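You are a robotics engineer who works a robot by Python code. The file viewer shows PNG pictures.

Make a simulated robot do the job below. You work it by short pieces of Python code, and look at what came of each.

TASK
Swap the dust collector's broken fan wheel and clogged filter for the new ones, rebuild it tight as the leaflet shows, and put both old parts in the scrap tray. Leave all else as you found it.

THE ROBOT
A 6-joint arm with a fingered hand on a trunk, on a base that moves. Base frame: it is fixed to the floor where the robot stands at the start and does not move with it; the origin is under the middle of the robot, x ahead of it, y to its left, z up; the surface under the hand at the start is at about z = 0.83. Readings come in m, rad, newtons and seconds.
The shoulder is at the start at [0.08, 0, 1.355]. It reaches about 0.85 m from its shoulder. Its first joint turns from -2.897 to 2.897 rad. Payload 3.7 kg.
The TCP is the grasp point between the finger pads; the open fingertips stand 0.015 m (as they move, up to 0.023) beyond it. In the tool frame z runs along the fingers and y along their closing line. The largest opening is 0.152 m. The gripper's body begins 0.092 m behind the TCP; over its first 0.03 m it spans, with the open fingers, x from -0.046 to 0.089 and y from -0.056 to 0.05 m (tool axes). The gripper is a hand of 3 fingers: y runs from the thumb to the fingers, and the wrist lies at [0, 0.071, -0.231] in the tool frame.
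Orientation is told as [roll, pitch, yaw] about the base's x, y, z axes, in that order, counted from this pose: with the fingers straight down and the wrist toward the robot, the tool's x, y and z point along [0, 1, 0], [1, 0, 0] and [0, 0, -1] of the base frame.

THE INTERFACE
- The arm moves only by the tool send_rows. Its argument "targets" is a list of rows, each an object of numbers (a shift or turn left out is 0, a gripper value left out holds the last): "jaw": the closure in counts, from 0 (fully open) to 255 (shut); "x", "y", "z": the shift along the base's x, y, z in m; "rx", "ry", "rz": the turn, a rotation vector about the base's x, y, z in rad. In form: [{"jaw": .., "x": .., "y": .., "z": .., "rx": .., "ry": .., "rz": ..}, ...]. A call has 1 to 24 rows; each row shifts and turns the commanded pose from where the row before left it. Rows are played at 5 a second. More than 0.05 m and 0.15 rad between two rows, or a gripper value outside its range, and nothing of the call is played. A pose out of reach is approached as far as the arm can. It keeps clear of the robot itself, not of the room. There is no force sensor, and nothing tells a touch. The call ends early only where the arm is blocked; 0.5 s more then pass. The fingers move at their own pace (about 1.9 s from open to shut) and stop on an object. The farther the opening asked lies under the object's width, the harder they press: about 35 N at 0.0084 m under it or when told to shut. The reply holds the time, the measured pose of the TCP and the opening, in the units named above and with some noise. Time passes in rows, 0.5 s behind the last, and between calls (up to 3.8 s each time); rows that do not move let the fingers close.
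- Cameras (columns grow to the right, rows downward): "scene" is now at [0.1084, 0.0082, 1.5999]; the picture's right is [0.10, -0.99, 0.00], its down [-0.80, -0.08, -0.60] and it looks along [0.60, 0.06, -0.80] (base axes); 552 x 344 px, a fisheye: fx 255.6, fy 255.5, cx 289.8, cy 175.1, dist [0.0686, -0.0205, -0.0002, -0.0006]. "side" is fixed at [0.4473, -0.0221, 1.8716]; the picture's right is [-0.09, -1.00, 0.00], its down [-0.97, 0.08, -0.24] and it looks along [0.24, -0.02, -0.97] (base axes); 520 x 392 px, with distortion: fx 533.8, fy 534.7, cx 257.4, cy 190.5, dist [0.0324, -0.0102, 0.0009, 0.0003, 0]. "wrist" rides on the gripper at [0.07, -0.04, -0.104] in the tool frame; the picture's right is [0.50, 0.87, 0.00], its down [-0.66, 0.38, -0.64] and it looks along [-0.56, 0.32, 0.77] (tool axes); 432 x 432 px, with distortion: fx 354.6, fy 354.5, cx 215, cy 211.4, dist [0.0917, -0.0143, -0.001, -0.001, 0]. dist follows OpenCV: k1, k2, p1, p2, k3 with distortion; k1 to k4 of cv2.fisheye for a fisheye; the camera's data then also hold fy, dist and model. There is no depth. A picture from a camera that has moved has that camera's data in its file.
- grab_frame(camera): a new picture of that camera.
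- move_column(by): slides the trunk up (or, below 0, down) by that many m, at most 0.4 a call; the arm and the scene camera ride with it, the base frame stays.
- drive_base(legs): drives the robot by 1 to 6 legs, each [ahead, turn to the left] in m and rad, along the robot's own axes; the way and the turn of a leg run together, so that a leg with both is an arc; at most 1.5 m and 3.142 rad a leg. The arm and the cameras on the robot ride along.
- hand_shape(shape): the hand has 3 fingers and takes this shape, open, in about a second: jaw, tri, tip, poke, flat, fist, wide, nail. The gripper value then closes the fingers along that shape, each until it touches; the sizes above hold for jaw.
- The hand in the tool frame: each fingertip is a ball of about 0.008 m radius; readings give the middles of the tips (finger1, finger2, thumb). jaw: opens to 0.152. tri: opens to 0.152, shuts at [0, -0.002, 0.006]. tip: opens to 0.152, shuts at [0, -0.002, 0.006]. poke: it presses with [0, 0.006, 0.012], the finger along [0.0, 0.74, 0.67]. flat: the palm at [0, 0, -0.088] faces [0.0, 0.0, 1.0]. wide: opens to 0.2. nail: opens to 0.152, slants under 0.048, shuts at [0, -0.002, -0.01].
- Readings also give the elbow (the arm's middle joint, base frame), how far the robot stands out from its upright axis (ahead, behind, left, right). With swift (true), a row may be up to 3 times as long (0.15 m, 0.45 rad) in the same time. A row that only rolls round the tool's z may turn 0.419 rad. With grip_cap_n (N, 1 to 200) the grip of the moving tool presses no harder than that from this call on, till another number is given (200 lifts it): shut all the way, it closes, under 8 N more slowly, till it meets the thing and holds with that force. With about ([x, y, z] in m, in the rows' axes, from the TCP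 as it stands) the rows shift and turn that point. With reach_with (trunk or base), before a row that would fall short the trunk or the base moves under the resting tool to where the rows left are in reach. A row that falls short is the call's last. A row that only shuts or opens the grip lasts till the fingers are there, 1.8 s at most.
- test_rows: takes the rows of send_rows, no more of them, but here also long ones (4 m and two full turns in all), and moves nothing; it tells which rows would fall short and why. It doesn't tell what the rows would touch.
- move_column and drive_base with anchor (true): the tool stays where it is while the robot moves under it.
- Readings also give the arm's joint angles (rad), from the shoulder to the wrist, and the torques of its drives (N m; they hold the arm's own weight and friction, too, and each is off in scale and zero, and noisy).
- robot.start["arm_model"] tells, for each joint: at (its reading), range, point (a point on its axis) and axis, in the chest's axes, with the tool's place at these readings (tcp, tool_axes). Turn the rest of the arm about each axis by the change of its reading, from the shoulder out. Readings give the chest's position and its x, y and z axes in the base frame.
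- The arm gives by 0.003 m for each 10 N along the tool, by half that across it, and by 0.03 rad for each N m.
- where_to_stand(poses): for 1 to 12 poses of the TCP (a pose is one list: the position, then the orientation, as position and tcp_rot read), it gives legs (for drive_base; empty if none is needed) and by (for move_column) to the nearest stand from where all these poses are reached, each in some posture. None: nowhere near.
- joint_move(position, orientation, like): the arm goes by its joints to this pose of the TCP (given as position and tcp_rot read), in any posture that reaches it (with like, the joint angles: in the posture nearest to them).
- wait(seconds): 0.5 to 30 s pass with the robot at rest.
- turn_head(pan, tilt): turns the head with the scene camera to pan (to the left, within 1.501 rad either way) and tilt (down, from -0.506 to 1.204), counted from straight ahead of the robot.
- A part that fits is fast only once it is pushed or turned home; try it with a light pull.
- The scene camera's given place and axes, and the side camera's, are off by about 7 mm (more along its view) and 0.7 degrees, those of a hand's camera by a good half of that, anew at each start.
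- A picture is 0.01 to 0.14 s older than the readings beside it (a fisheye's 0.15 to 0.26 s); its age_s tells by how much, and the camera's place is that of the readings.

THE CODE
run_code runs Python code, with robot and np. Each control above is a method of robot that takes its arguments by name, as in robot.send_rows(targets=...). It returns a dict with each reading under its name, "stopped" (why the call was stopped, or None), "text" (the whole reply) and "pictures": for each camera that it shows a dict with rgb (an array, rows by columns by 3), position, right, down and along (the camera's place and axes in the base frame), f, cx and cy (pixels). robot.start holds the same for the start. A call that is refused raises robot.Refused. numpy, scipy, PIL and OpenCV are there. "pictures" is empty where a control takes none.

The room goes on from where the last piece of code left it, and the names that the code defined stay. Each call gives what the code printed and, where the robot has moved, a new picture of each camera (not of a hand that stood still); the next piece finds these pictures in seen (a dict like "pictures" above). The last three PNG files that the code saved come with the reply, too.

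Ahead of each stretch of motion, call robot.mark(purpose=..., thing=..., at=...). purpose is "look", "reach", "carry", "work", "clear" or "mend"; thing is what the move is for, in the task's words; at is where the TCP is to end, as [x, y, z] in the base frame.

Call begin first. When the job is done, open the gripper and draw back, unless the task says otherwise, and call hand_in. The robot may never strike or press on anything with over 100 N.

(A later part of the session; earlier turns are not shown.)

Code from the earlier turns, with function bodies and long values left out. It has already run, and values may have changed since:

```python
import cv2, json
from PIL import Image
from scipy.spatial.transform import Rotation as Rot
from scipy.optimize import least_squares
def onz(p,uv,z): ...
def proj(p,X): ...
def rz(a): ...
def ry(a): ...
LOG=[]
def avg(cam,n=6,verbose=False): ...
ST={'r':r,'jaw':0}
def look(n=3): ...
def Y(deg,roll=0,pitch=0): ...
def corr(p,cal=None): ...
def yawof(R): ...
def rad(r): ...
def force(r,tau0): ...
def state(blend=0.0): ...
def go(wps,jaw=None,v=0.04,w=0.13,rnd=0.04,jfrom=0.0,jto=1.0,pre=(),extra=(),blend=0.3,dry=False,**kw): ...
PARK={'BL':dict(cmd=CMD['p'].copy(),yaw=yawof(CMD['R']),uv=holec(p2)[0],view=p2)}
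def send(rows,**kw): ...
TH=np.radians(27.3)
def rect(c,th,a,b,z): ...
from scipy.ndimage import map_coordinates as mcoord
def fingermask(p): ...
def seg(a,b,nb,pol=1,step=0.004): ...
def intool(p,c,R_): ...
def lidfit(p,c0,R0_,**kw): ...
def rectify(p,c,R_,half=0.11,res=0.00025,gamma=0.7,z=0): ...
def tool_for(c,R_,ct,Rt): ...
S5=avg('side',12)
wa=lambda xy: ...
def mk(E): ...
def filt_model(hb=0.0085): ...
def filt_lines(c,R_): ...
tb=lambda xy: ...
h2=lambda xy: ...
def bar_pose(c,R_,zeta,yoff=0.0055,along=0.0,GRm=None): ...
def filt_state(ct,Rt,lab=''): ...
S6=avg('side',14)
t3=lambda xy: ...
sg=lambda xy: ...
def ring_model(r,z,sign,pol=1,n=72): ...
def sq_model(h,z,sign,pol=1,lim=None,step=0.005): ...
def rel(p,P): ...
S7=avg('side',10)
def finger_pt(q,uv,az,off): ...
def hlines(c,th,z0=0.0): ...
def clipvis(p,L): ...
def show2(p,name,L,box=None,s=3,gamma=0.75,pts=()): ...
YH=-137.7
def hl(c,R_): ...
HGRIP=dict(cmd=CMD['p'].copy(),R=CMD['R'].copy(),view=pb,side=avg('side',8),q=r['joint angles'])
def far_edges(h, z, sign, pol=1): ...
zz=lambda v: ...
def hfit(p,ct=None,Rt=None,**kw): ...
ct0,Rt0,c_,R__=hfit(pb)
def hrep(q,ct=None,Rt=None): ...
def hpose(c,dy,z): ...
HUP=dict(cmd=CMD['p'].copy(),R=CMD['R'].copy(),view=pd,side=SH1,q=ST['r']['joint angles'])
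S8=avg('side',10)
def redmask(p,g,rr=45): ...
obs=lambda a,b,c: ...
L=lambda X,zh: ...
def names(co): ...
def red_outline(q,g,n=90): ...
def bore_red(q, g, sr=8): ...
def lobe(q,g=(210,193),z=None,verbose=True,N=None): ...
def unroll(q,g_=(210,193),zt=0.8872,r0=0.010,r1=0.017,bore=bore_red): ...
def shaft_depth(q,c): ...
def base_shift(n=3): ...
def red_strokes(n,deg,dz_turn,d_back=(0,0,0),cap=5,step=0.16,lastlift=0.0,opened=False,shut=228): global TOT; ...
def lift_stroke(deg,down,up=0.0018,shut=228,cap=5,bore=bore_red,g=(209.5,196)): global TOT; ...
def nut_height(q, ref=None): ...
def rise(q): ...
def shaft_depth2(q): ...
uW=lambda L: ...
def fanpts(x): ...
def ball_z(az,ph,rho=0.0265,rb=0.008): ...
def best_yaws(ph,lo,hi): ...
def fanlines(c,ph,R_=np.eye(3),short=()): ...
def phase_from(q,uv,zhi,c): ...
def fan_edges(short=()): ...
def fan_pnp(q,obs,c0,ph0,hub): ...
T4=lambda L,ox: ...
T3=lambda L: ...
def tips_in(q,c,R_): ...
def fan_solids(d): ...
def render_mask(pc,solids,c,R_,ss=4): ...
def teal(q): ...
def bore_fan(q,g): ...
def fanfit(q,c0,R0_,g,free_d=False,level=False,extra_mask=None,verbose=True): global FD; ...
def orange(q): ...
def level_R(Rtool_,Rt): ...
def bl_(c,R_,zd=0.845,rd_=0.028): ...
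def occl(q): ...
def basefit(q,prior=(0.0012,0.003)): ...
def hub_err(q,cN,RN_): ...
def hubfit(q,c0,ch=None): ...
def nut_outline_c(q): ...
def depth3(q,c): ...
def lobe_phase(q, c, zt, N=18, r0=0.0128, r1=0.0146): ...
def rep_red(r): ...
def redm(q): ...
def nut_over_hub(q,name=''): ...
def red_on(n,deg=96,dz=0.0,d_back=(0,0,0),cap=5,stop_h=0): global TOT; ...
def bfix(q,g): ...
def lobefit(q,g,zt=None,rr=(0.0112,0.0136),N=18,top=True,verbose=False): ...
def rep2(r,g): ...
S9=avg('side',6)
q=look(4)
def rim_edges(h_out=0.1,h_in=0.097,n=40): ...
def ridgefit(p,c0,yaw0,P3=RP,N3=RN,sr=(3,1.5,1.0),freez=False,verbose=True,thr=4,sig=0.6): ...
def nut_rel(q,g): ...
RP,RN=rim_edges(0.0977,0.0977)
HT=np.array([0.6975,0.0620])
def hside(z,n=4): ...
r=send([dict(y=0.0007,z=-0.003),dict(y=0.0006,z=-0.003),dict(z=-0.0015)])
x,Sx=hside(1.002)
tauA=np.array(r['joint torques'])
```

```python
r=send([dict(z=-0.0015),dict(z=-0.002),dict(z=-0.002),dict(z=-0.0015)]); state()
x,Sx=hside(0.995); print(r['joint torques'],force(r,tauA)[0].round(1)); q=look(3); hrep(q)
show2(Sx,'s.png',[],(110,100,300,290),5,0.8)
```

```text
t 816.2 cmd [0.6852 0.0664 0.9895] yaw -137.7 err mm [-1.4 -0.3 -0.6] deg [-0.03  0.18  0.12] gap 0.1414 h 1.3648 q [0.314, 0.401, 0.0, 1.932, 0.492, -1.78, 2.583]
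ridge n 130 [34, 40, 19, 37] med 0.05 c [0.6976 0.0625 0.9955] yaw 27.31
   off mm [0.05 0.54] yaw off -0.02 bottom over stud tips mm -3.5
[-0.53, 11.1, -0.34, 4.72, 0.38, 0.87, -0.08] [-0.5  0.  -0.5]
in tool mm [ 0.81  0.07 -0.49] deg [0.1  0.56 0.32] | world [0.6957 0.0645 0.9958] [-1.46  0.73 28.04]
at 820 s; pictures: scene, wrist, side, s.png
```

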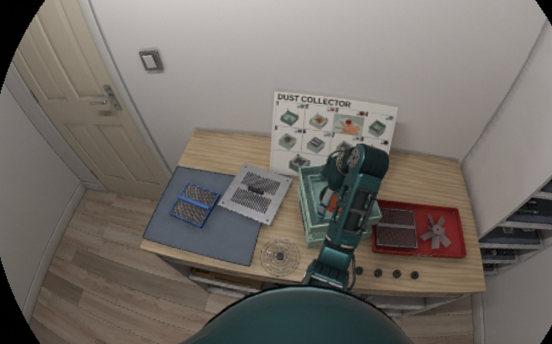

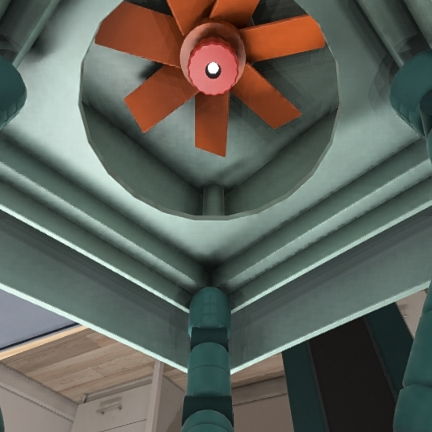

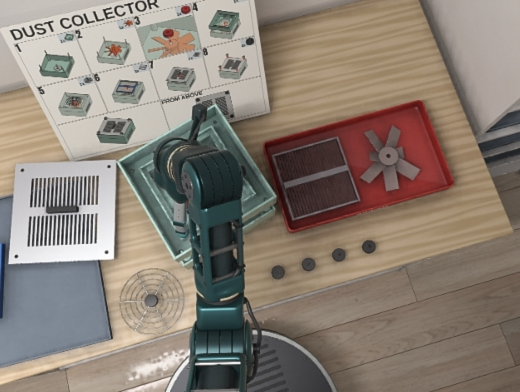

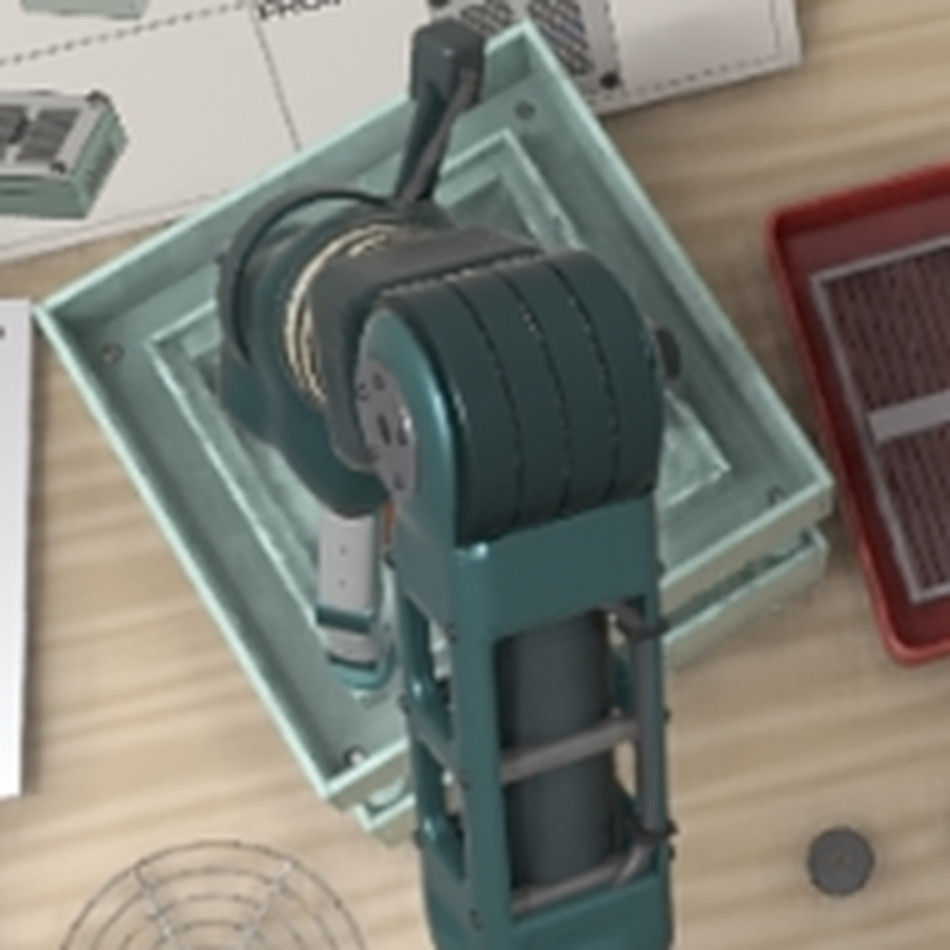

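```python
r=send([dict(z=-0.003,y=-0.0003),dict(z=-0.006,y=-0.0002),dict(z=-0.008),dict(z=-0.009),dict(z=-0.009),dict(z=-0.008),dict(z=-0.005)]); state()
x,Sx=hside(0.9475); print(r['joint torques'],force(r,tauA)[0].round(1))
if np.hypot(*(x[:2]-HT))<0.002 and x[2]<0.9495:
    d=(HT-x[:2])*0.7; dz=0.9403-x[2]-0.0012
    r=send([dict(x=d[0],y=d[1],z=dz*0.45),dict(z=dz*0.35),dict(z=dz*0.2)]); state(); x,Sx=hside(0.9405); print(r['joint torques'])
show2(Sx,'s.png',[],(110,100,300,290),5,0.8)
```

```text
t 824.1 cmd [0.6852 0.0659 0.9415] yaw -137.7 err mm [-0.5 -0.7 -1.4] deg [0.04 0.15 0.18] gap 0.1408 h 1.3648 q [0.316, 0.33, 0.0, 1.84, 0.483, -1.635, 2.503]
ridge n 131 [33, 40, 18, 40] med 0.05 c [0.6983 0.0617 0.9473] yaw 27.34
   off mm [ 0.82 -0.31] yaw off 0.01 bottom over stud tips mm -51.7
[0.13, 10.23, -0.45, 4.8, 0.4, 0.96, -0.12] [-0.2 -0.5 -0.8]
t 827.8 cmd [0.6846 0.0661 0.9333] yaw -137.7 err mm [-0.6 -0.6  0.3] deg [0.28 0.12 0.1 ] gap 0.1407 h 1.3648 q [0.318, 0.316, 0.0, 1.827, 0.487, -1.613, 2.492]
ridge n 133 [33, 40, 20, 40] med 0.05 c [0.6971 0.0618 0.94  ] yaw 27.22
   off mm [-0.37 -0.24] yaw off -0.11 bottom over stud tips mm -59.0
[-0.09, 10.23, -0.32, 4.34, 0.37, 0.83, -0.16]
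at 830 s; pictures: scene, wrist, side, s.png
```

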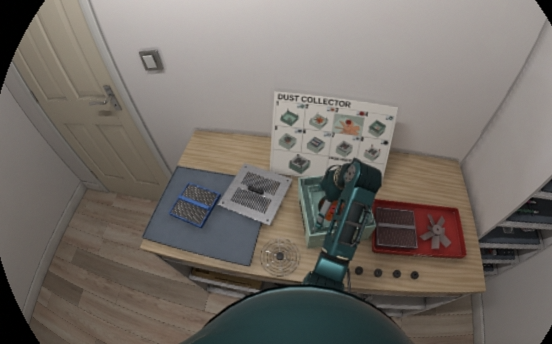

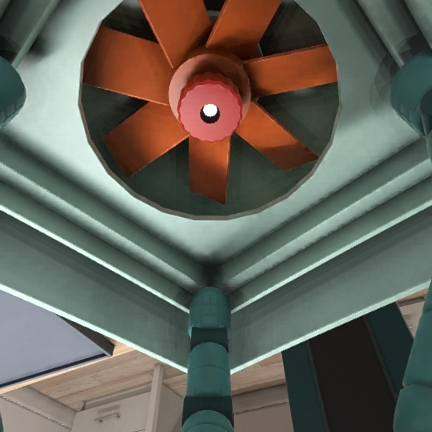

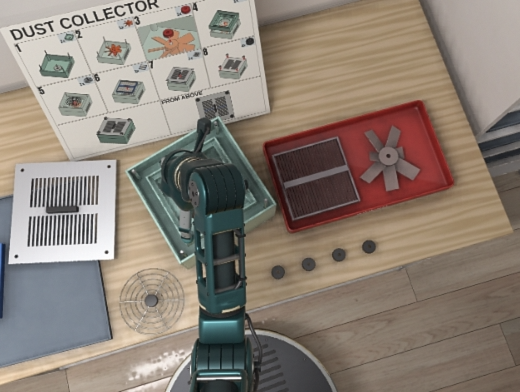

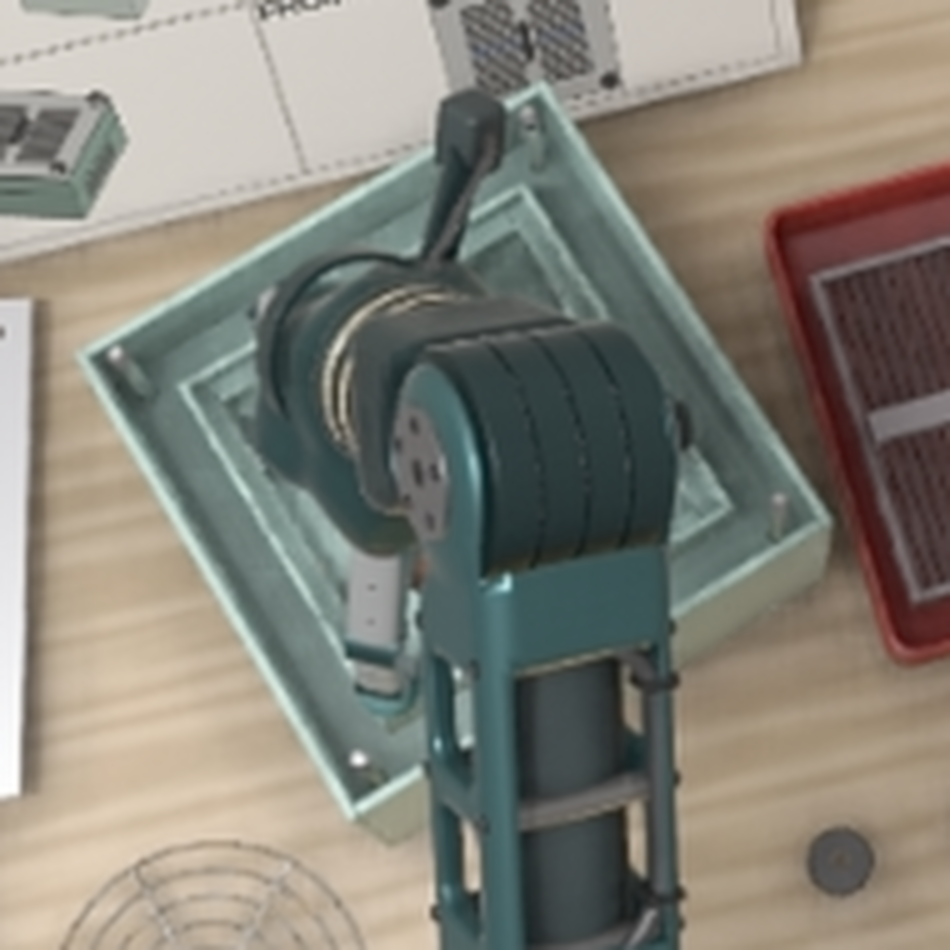

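```python
print({k:(v if not isinstance(v,dict) else 'view') for k,v in PARK['guard'].items()} if isinstance(PARK['guard'],dict) else PARK['guard'][:2])
# knob in the side picture
f=S9['fl']; x0,y0=151,300; sub=f[y0-10:y0+11,x0-10:x0+11]; m=((sub[...,0]-sub[...,2])<12)&(sub.mean(2)<140); m=cv2.morphologyEx(m.astype(np.uint8),cv2.MORPH_OPEN,np.ones((4,4),np.uint8)); yy,xx=np.nonzero(m); u=np.array([xx.mean()+x0-10,yy.mean()+y0-10]); print(u,m.sum(),onz(corr(S9),u,0.843))
robot.mark(purpose="clear",thing="upper housing",at=[0.685,0.066,0.985])
send([dict(jaw=50),dict(z=0.006)])
robot.mark(purpose="reach",thing="wire guard",at=[0.512,0.176,0.850])
wps=[((0.6846,0.0661,0.995),Y(-137)),((0.515,0.175,0.992),Y(-124)),((0.512,0.176,0.875),Y(-120))]
go(wps,jaw=185,jfrom=0.15,jto=0.7,rnd=0.045)
q=look(3); show2(q,'w.png',[],(100,60,320,280),4,0.8)
```

```text
{'cmd': array([0.512 , 0.176 , 0.8525]), 'yaw': np.float64(-119.99738335324179), 'view': 'view'}
[149.4759 300.255 ] 353 [0.5117 0.178  0.843 ]
t 835.1 cmd [0.512 0.176 0.875] yaw -120.0 err mm [-0.6 -1.5 -0. ] deg [-0.13  0.08  0.02] gap 0.0416 h 1.3648 q [-0.061, -0.154, 0.0, 2.18, 0.447, -1.48, 2.492]
at 835 s; pictures: scene, wrist, side, w.png
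```

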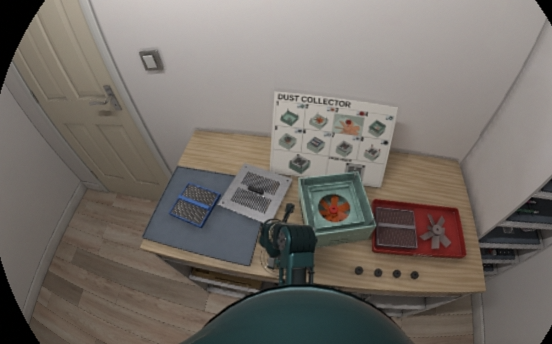

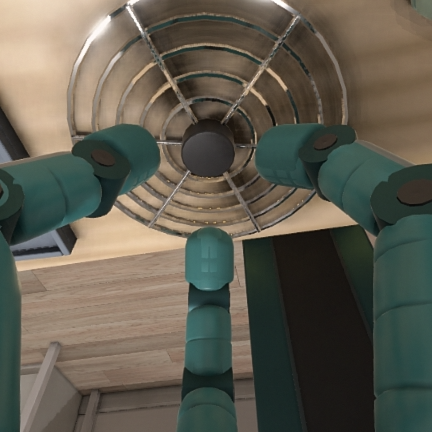

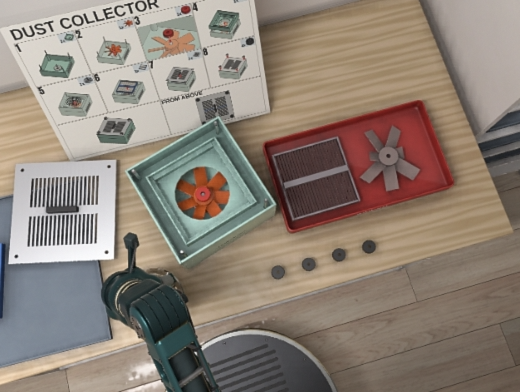

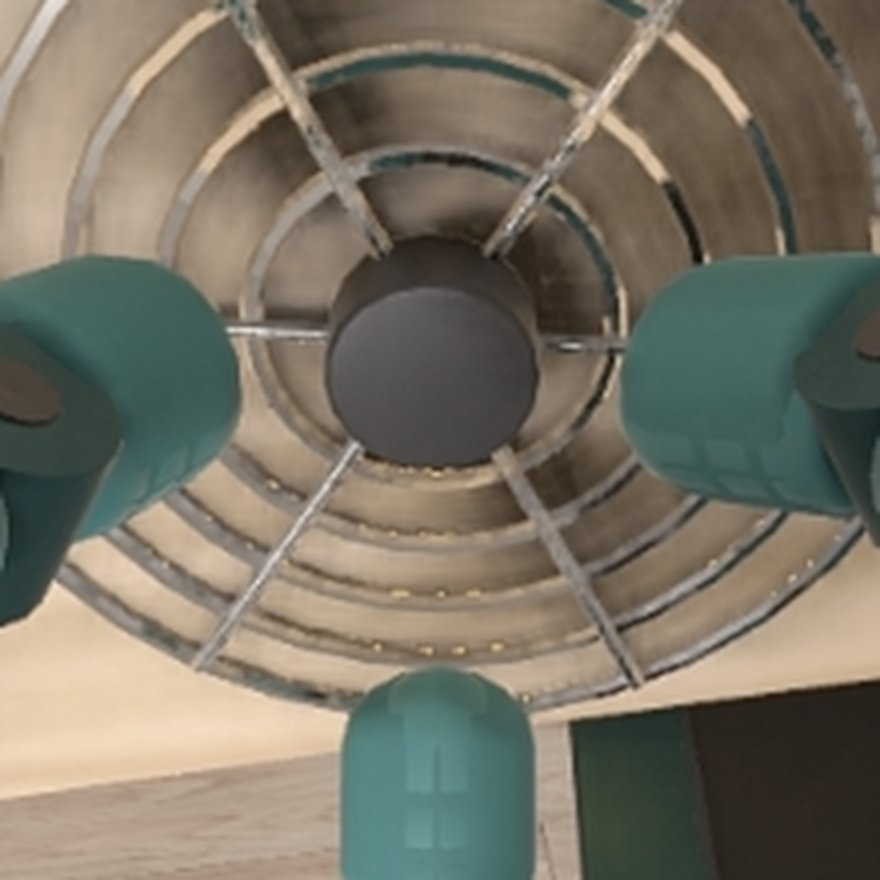

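```python
pv=PARK['guard']['view']; print(pv['P'],pv['tips'])
pc=corr(q)
for z in (0.841,0.843,0.845,0.847):
    a=onz(pc,(100+328/4-0.4,60+372/4-0.4),z); b=onz(pc,(100+539/4-0.4,60+375/4-0.4),z); c=onz(pc,(100+433/4-0.4,60+286/4-0.4),z); d=onz(pc,(100+433/4-0.4,60+465/4-0.4),z)
    print(z,((c+d)/2).round(4),((a+b)/2).round(4),np.linalg.norm(a-b).round(4),np.linalg.norm(c-d).round(4))
print(q['P'])
show2(pv,'w.png',[],(100,100,320,280),4,0.8)
```

```text
[0.5113 0.1754 0.8534] [[ 0.0212  0.0122  0.0063]
 [-0.0204  0.0123  0.0064]
 [-0.001  -0.0239  0.0058]]
0.841 [0.5116 0.1747 0.841 ] [0.5124 0.1747 0.841 ] 0.023 0.0224
0.843 [0.5128 0.1747 0.843 ] [0.5136 0.1746 0.843 ] 0.0227 0.022
0.845 [0.514  0.1746 0.845 ] [0.5147 0.1746 0.845 ] 0.0224 0.0217
0.847 [0.5152 0.1746 0.847 ] [0.5159 0.1745 0.847 ] 0.022 0.0214
[0.5111 0.1738 0.8746]
at 835 s; pictures: w.png
```

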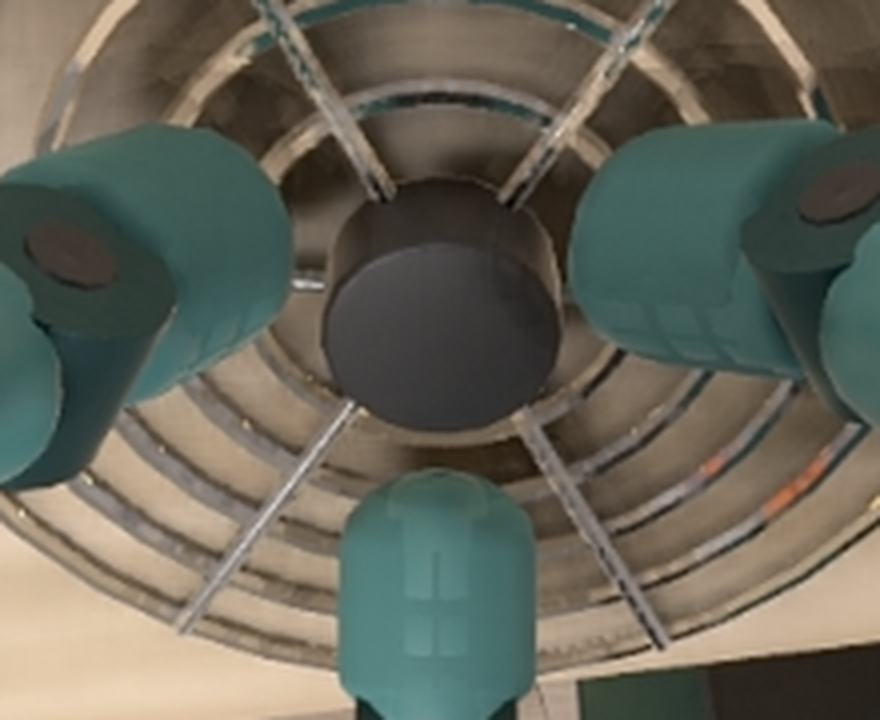

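```python
go([((0.5124,0.1763,0.8502),Y(-120))],jaw=204,jfrom=0,jto=0.6,v=0.015)
q=look(3); print(q['tips']); show2(q,'w.png',[],(100,100,320,280),4,0.8)
```

```text
t 836.0 cmd [0.5124 0.1763 0.8502] yaw -120.0 err mm [-0.9 -0.7 -0.6] deg [-0.04  0.08  0.02] gap 0.0314 h 1.3655 q [-0.065, -0.171, 0.0, 2.098, 0.45, -1.388, 2.452]
[[ 0.0159  0.0086  0.0033]
 [-0.0157  0.0089  0.0045]
 [ 0.     -0.0215  0.0043]]
at 836 s; pictures: scene, wrist, side, w.png
```

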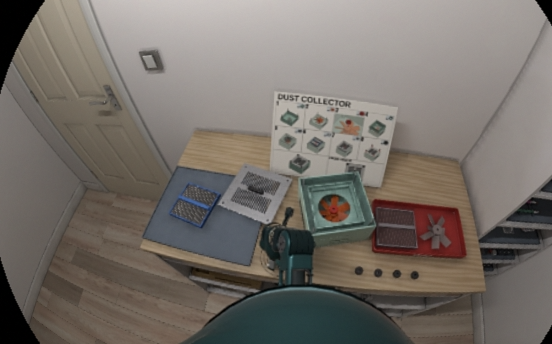

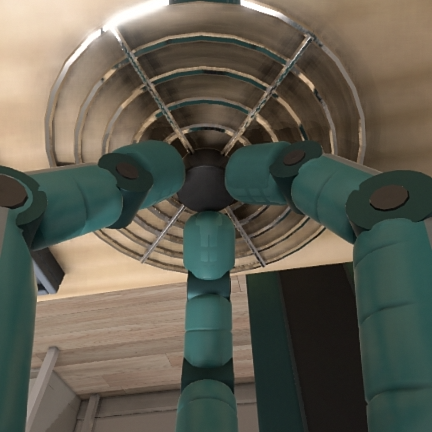

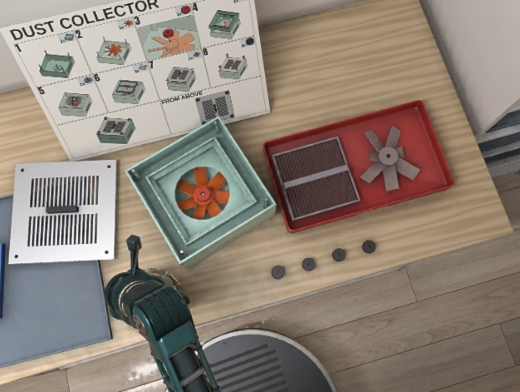

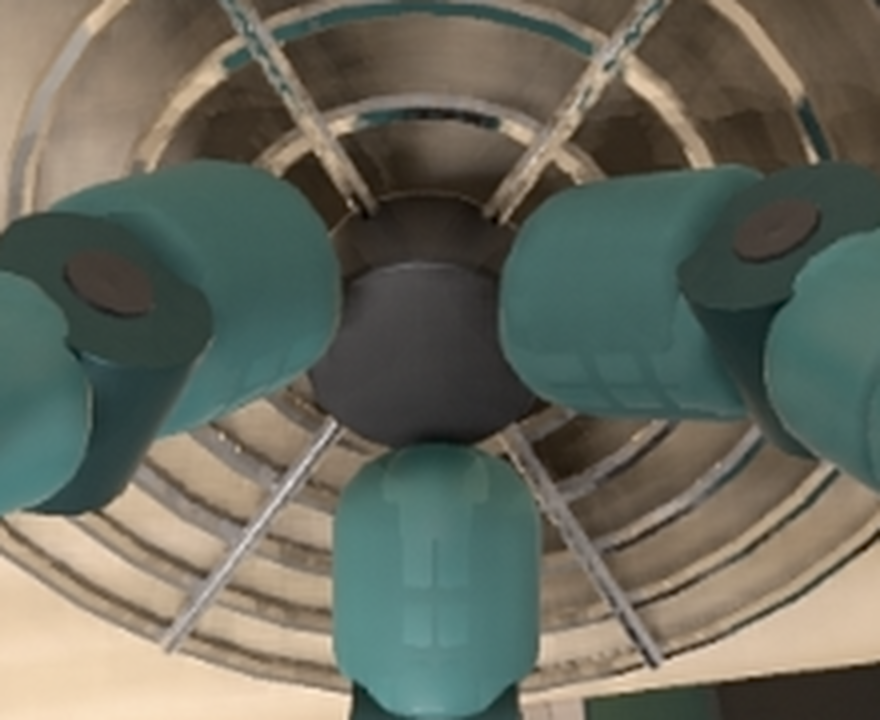

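```python
L_=[(i,x) for i,x in enumerate(LOG[:145]) if np.hypot(x['P'][0]-0.6988,x['P'][1]-0.0635)<0.004 and 0.915<x['P'][2]<0.96 and abs(yawof(x['R'])+150)<2]
for i,x in L_: print(i,x['P'].round(4),np.hypot(x['tips'][:,0],x['tips'][:,1]).round(4),x['tips'][:,2],x['gap'])
ims=[show2(x,None,[],(140,120,280,240),3.3,0.8) for i,x in L_[-5:]]+[show2(q,None,[],(140,120,280,240),3.3,0.8)]
Image.fromarray(np.vstack([np.hstack(ims[:3]),np.hstack(ims[3:6])])).save('w.png')
```

```text
120 [0.6976 0.061  0.9542] [0.0276 0.0284 0.0276] [0.0062 0.0066 0.0062] 0.0398
121 [0.6976 0.061  0.9542] [0.0276 0.0284 0.0276] [0.0062 0.0066 0.0062] 0.0398
122 [0.6998 0.0617 0.9213] [0.0276 0.0284 0.0276] [0.0062 0.0066 0.0062] 0.0397
123 [0.6988 0.0642 0.9198] [0.02   0.0194 0.022 ] [0.0035 0.003  0.0047] 0.0354
124 [0.6997 0.0633 0.928 ] [0.0176 0.0185 0.0181] [0.0061 0.0062 0.0065] 0.0209
125 [0.6987 0.0634 0.9211] [0.0241 0.023  0.0239] [0.0054 0.0054 0.0056] 0.0321
126 [0.6985 0.0633 0.921 ] [0.0174 0.018  0.0173] [0.0053 0.0056 0.0051] 0.0209
127 [0.6979 0.0645 0.9295] [0.0174 0.018  0.0173] [0.0053 0.0056 0.0051] 0.02
128 [0.6979 0.0645 0.9295] [0.0174 0.018  0.0173] [0.0053 0.0056 0.0051] 0.02
at 836 s; pictures: w.png
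```

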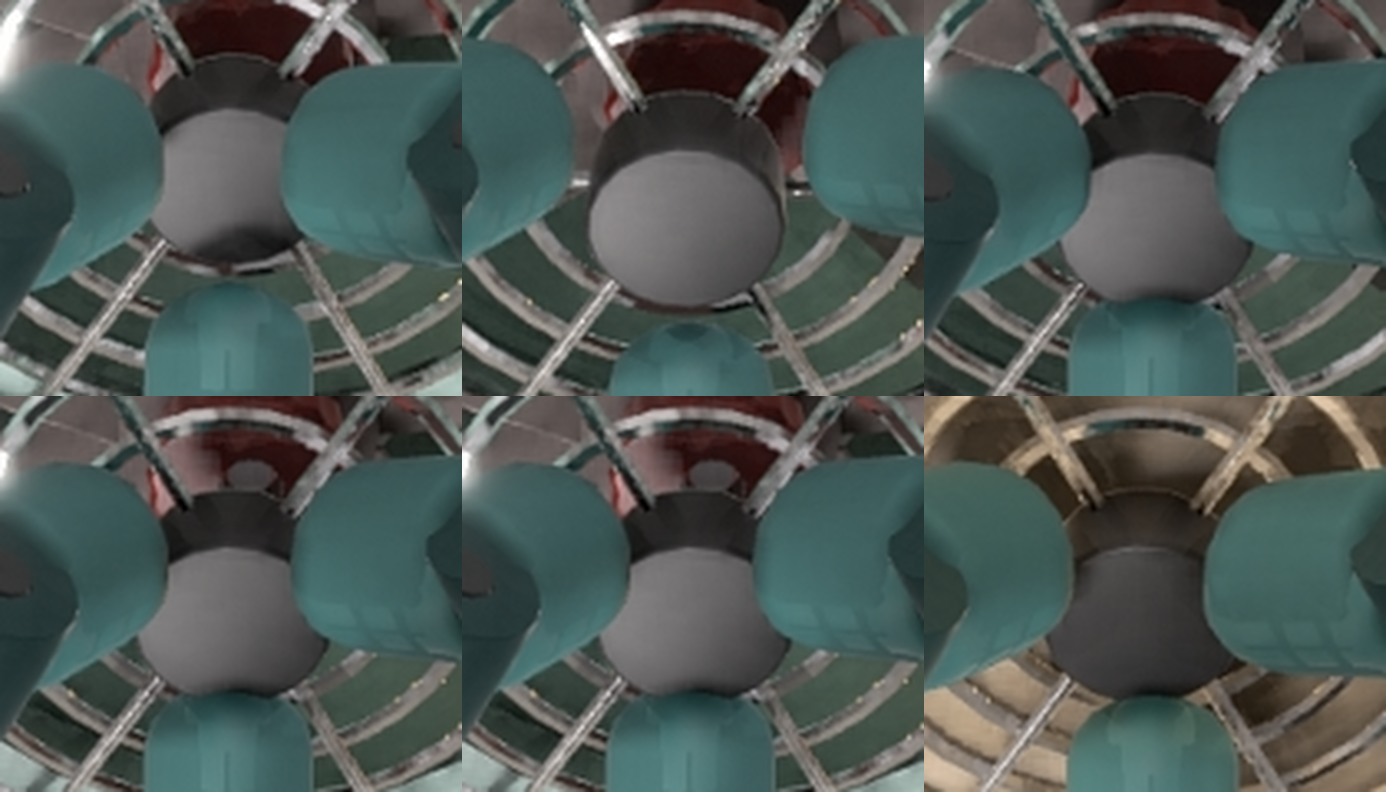

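```python
r=send([dict(z=0.0008),dict(z=0.0),dict(jaw=236),dict(z=0.0),dict(z=0.0),dict(z=0.0)],grip_cap_n=8); state()
q=look(3); print(rad(ST['r']),q['gap'])
Image.fromarray(np.hstack([show2(x,None,[],(140,120,280,240),5,0.8) for x in (LOG[126],q)])).save('w.png')
```

```text
t 837.7 cmd [0.5121 0.1761 0.8508] yaw -120.0 err mm [-0.5  0.2  0.1] deg [-0.08  0.04  0.05] gap 0.0194 h 1.3655 q [-0.065, -0.171, 0.0, 2.101, 0.45, -1.389, 2.454]
(array([0.0174, 0.0179, 0.0176]), array([0.006 , 0.0061, 0.0061])) 0.0194
at 838 s; pictures: scene, wrist, side, w.png
```

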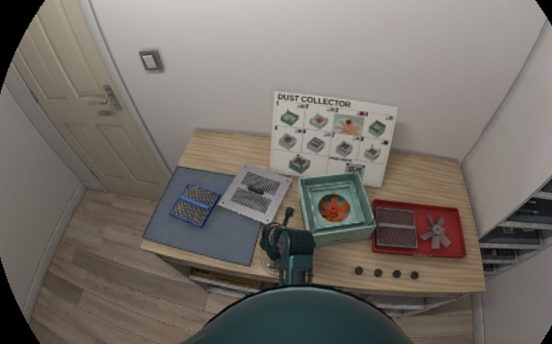

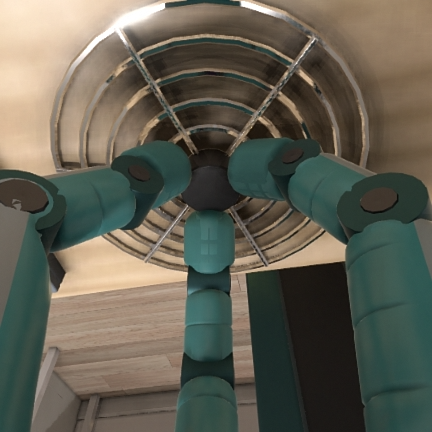

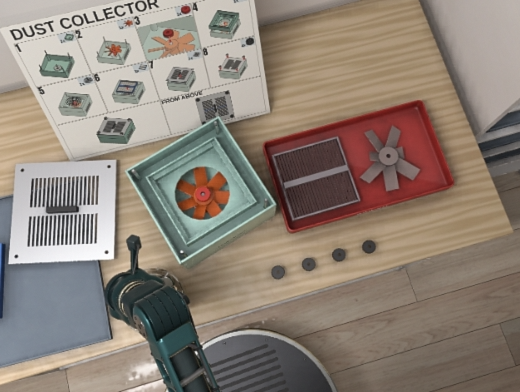

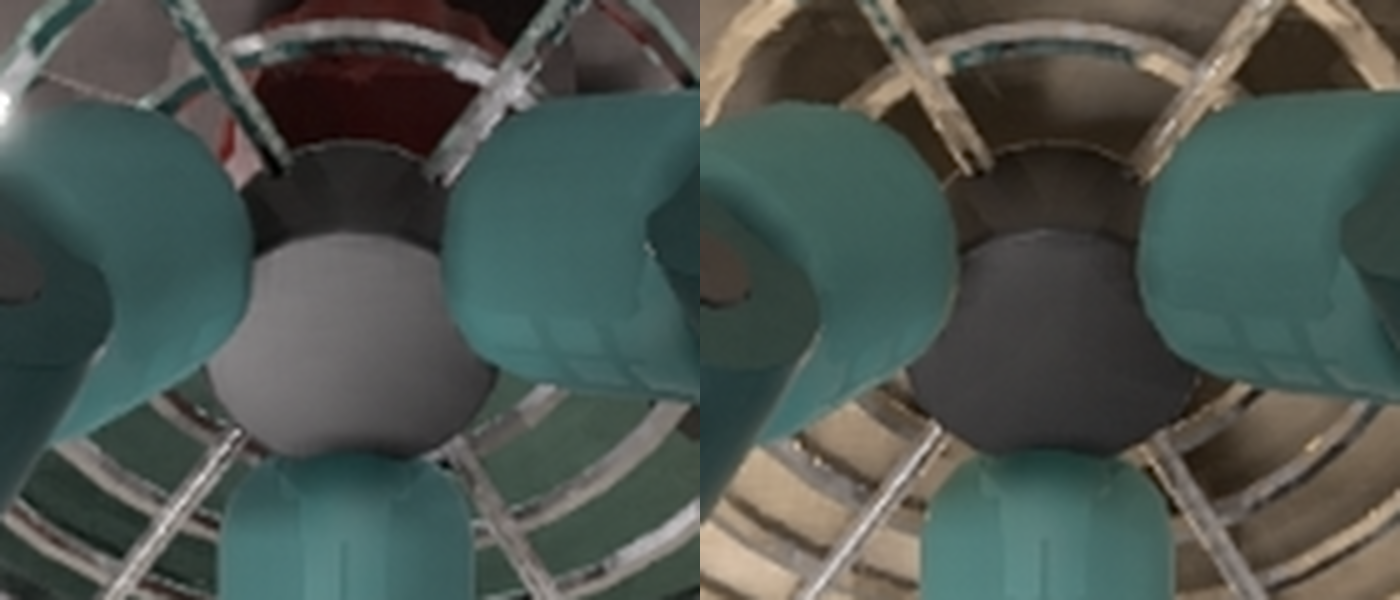

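```python
robot.mark(purpose="carry",thing="wire guard",at=[0.6988,0.0635,0.9213])
qg=q
r=send([dict(z=0.001),dict(z=0.002),dict(z=0.003),dict(z=0.004),dict(z=0.004),dict(z=0.002)]); state()
q=look(3); print(rad(ST['r']),q['gap'])
Image.fromarray(np.hstack([show2(x,None,[],(140,120,280,240),5,0.8) for x in (qg,q)])).save('w.png')
```

```text
t 839.2 cmd [0.5121 0.1761 0.8668] yaw -120.0 err mm [0.5 0.5 0.8] deg [-0.02 -0.04  0.  ] gap 0.0194 h 1.3655 q [-0.065, -0.159, 0.0, 2.154, 0.445, -1.449, 2.482]
(array([0.0174, 0.0179, 0.0176]), array([0.006 , 0.0061, 0.0061])) 0.0194
at 839 s; pictures: scene, wrist, side, w.png
```

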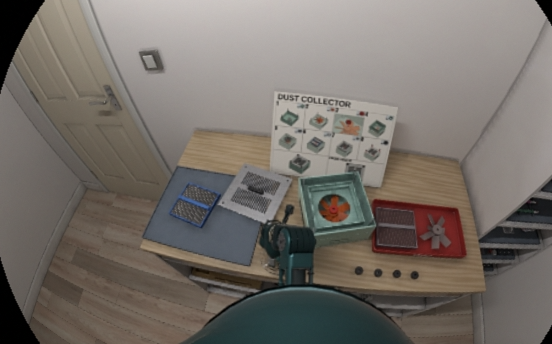

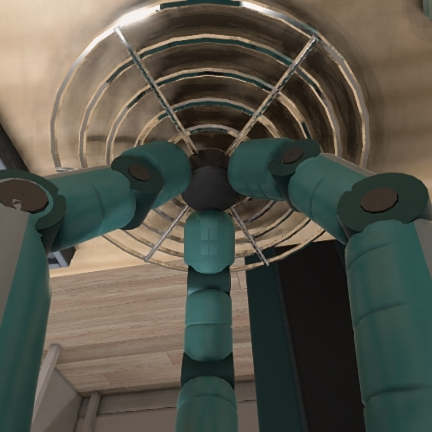

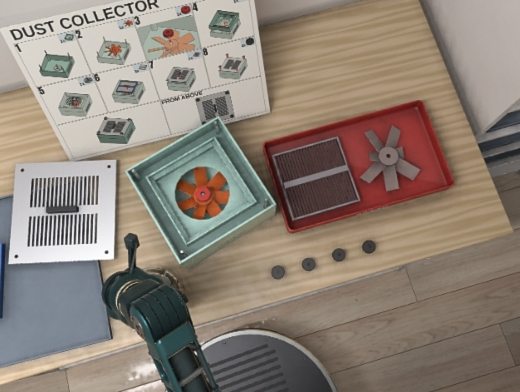

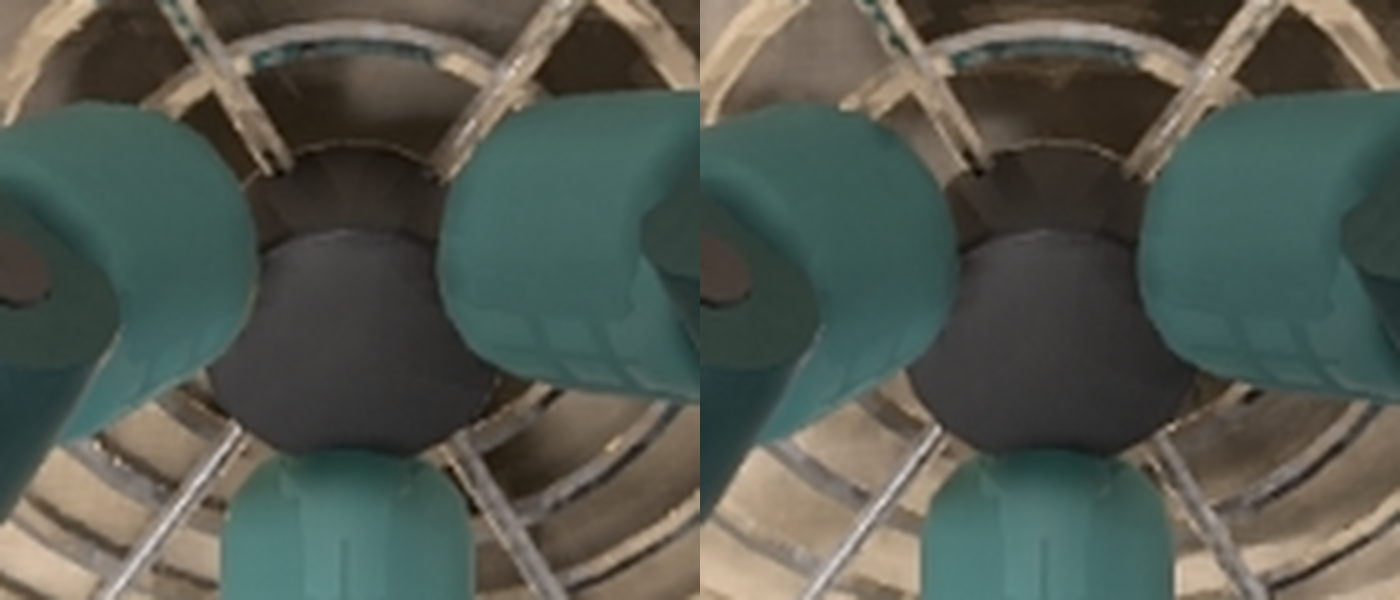

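```python
wps=[((0.5121,0.1761,0.995),Y(-124)),((0.6984,0.0630,0.995),Y(-148)),((0.6984,0.0630,0.938),Y(-150))]
go(wps,v=0.026,rnd=0.035)
q=look(3); print(rad(ST['r']),q['gap'])
show2(q,'w.png',hl(np.array([0.6975,0.062,0.9405]),rz(TH)),(0,0,432,432),2.2,0.8)
Image.fromarray(np.hstack([show2(x,None,[],(140,120,280,240),5,0.8) for x in (qg,q)])).save('w2.png')
```

```text
t 843.3 cmd [0.6984 0.063  0.938 ] yaw -150.0 err mm [-0.5 -0.1 -0.3] deg [-0.05 -0.04 -0.06] gap 0.0112 h 1.3655 q [0.288, 0.335, 0.0, 1.82, 0.347, -1.538, 2.683]
(array([0.0134, 0.0135, 0.0143]), array([0.0051, 0.0065, 0.0063])) 0.0112
at 843 s; pictures: scene, wrist, side, w.png, w2.png
```

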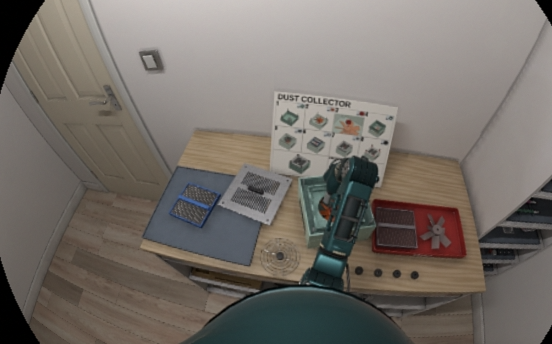

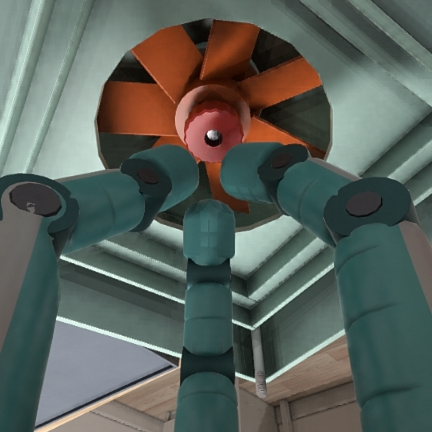

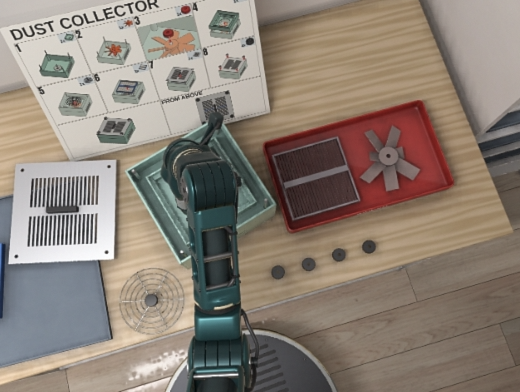

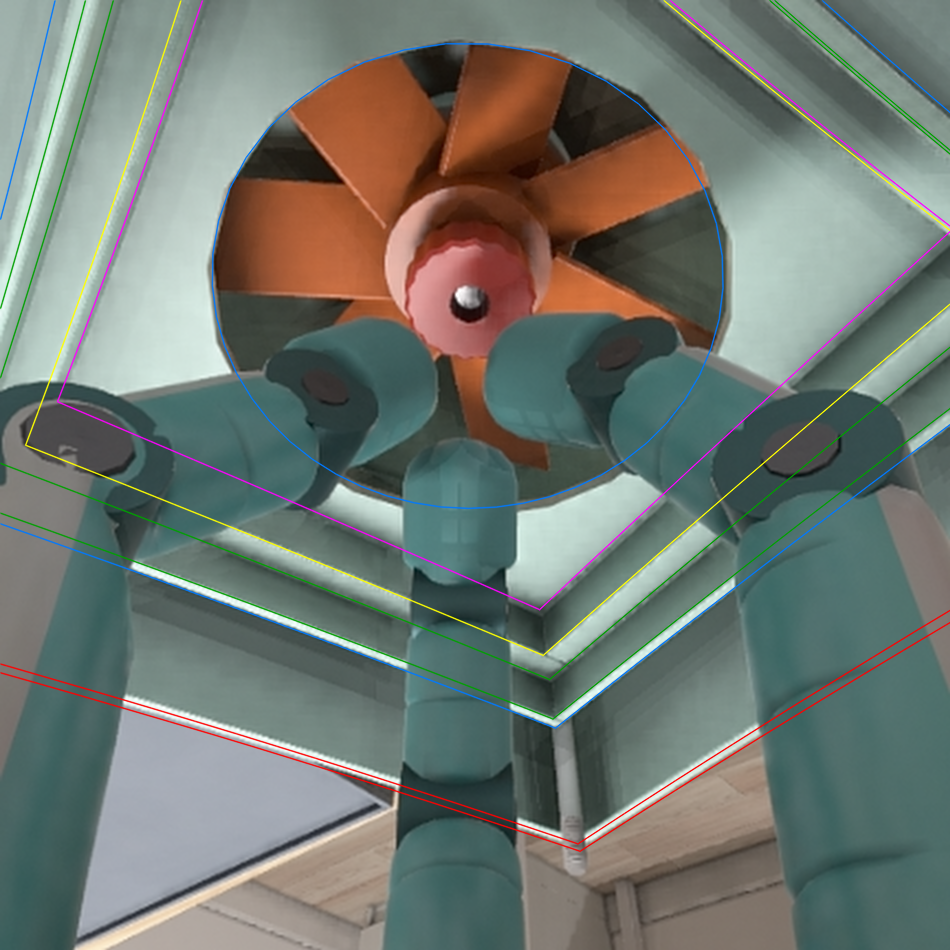

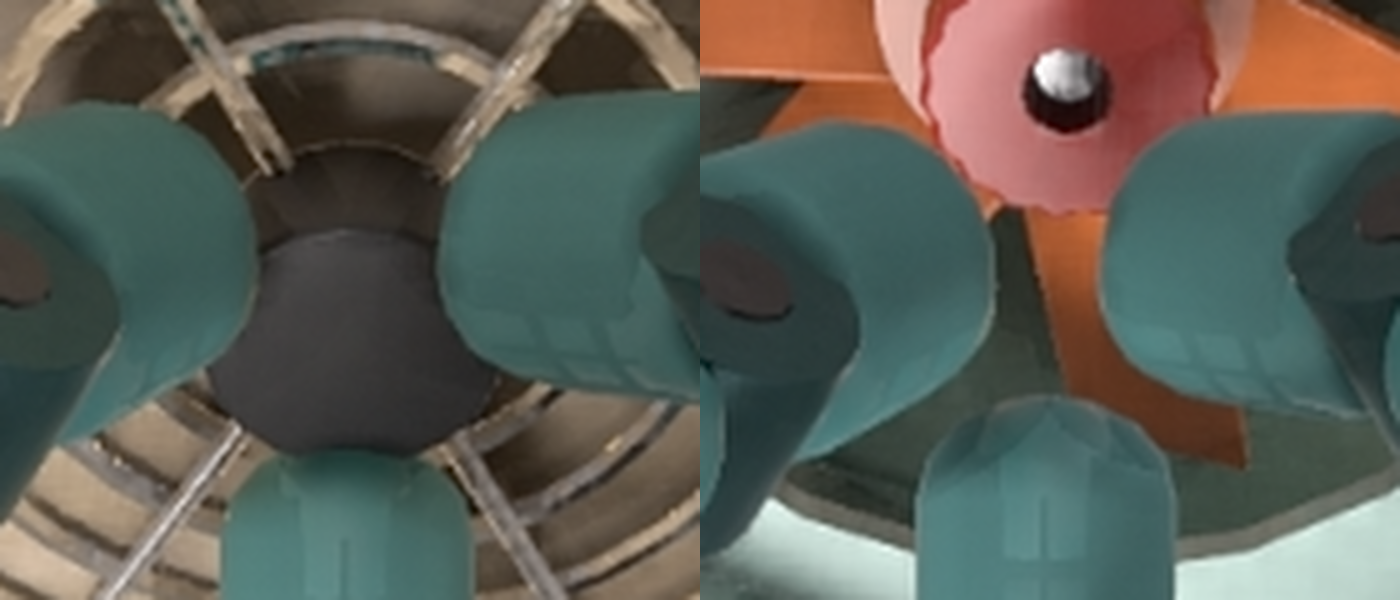

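```python
Sx=avg('side',6); f=Sx['fl']; x0,y0=151,300; sub=f[y0-10:y0+11,x0-10:x0+11]; m=((sub[...,0]-sub[...,2])<12)&(sub.mean(2)<140); m=cv2.morphologyEx(m.astype(np.uint8),cv2.MORPH_OPEN,np.ones((4,4),np.uint8)); yy,xx=np.nonzero(m); u=np.array([xx.mean()+x0-10,yy.mean()+y0-10]); print(u,m.sum(),onz(corr(Sx),u,0.843))
Image.fromarray(np.hstack([show2(x,None,[],(110,255,195,345),8,1.0) for x in (S9,Sx)])).save('s.png')
for i in range(173,198):
    x=LOG[i]
    if x['tips'][0,2]<-0.003: print(i,x['P'].round(4),'%.0f'%yawof(x['R']),np.hypot(x['tips'][:,0],x['tips'][:,1]).round(4),x['tips'][:,2],x['gap'])
ims=[show2(LOG[i],None,[],(110,100,310,280),3.5,0.8) for i in (176,177,180,197)]
Image.fromarray(np.vstack([np.hstack(ims[:2]),np.hstack(ims[2:])])).save('w.png')
```

```text
[151.8889 300.8889] 108 [0.5101 0.1735 0.843 ]
173 [0.6971 0.0624 0.9068] -148 [0.0302 0.0302 0.0315] [-0.0106 -0.0099 -0.0086] 0.0472
174 [0.6973 0.0627 0.8766] -148 [0.0313 0.0323 0.0304] [-0.0089 -0.0103 -0.0107] 0.0475
175 [0.6977 0.0618 0.8735] -148 [0.0313 0.0323 0.0304] [-0.0089 -0.0103 -0.0107] 0.0475
176 [0.6971 0.0604 0.8692] -148 [0.0313 0.0323 0.0304] [-0.0089 -0.0103 -0.0107] 0.0472
177 [0.6973 0.0605 0.8692] -148 [0.0269 0.0239 0.0244] [-0.0094 -0.0102 -0.0105] 0.0348
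178 [0.6973 0.0631 0.8758] -148 [0.0253 0.0231 0.0238] [-0.0088 -0.0112 -0.0111] 0.0327
179 [0.6973 0.0631 0.8758] -148 [0.0253 0.0231 0.0238] [-0.0088 -0.0112 -0.0111] 0.0327
180 [0.6973 0.062  0.8916] -148 [0.0252 0.0234 0.0253] [-0.0105 -0.0108 -0.0101] 0.0325
181 [0.6977 0.0628 0.9105] -148 [0.0252 0.0234 0.0253] [-0.0105 -0.0108 -0.0101] 0.0326
182 [ 0.7519 -0.3075  0.9588] -193 [0.025  0.0229 0.024 ] [-0.0097 -0.011  -0.0104] 0.0323
183 [ 0.7521 -0.3074  0.863 ] -193 [0.025  0.0229 0.024 ] [-0.009  -0.011  -0.0104] 0.0323
184 [ 0.7519 -0.3071  0.8557] -193 [0.0255 0.0229 0.024 ] [-0.0107 -0.011  -0.0104] 0.0323
185 [ 0.7524 -0.308   0.8531] -193 [0.0263 0.0229 0.024 ] [-0.0099 -0.011  -0.0104] 0.0328
186 [ 0.7526 -0.3077  0.8519] -193 [0.0327 0.034  0.0326] [-0.0099 -0.0097 -0.0103] 0.0482
187 [0.5276 0.345  0.8724] -109 [0.0327 0.032  0.032 ] [-0.0099 -0.0098 -0.0089] 0.0492
188 [0.5282 0.3455 0.8557] -109 [0.0327 0.032  0.032 ] [-0.0099 -0.0098 -0.0089] 0.0488
189 [0.5282 0.3454 0.8553] -109 [0.025  0.0228 0.025 ] [-0.0108 -0.0105 -0.0108] 0.0337
190 [0.5268 0.3455 0.8611] -109 [0.024 0.023 0.025] [-0.0108 -0.0097 -0.0108] 0.0323
191 [0.5268 0.3454 0.8611] -109 [0.024  0.023  0.0243] [-0.0108 -0.0097 -0.0102] 0.0322
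192 [0.5268 0.3454 0.861 ] -109 [0.024  0.023  0.0243] [-0.0108 -0.0097 -0.0102] 0.0323
193 [0.5268 0.3454 0.861 ] -109 [0.024  0.023  0.0243] [-0.0108 -0.0097 -0.0102] 0.0323
194 [0.696  0.0617 0.9142] -148 [0.024  0.0224 0.0243] [-0.0097 -0.0101 -0.0102] 0.0311
195 [0.6979 0.0602 0.9018] -148 [0.024  0.0224 0.0243] [-0.0097 -0.0101 -0.0102] 0.0311
196 [0.6963 0.0603 0.872 ] -148 [0.024  0.023  0.0243] [-0.0097 -0.0112 -0.0102] 0.0312
197 [0.6964 0.0602 0.872 ] -148 [0.0308 0.0321 0.0316] [-0.0099 -0.0099 -0.0102] 0.0478
at 843 s; pictures: s.png, w.png
```

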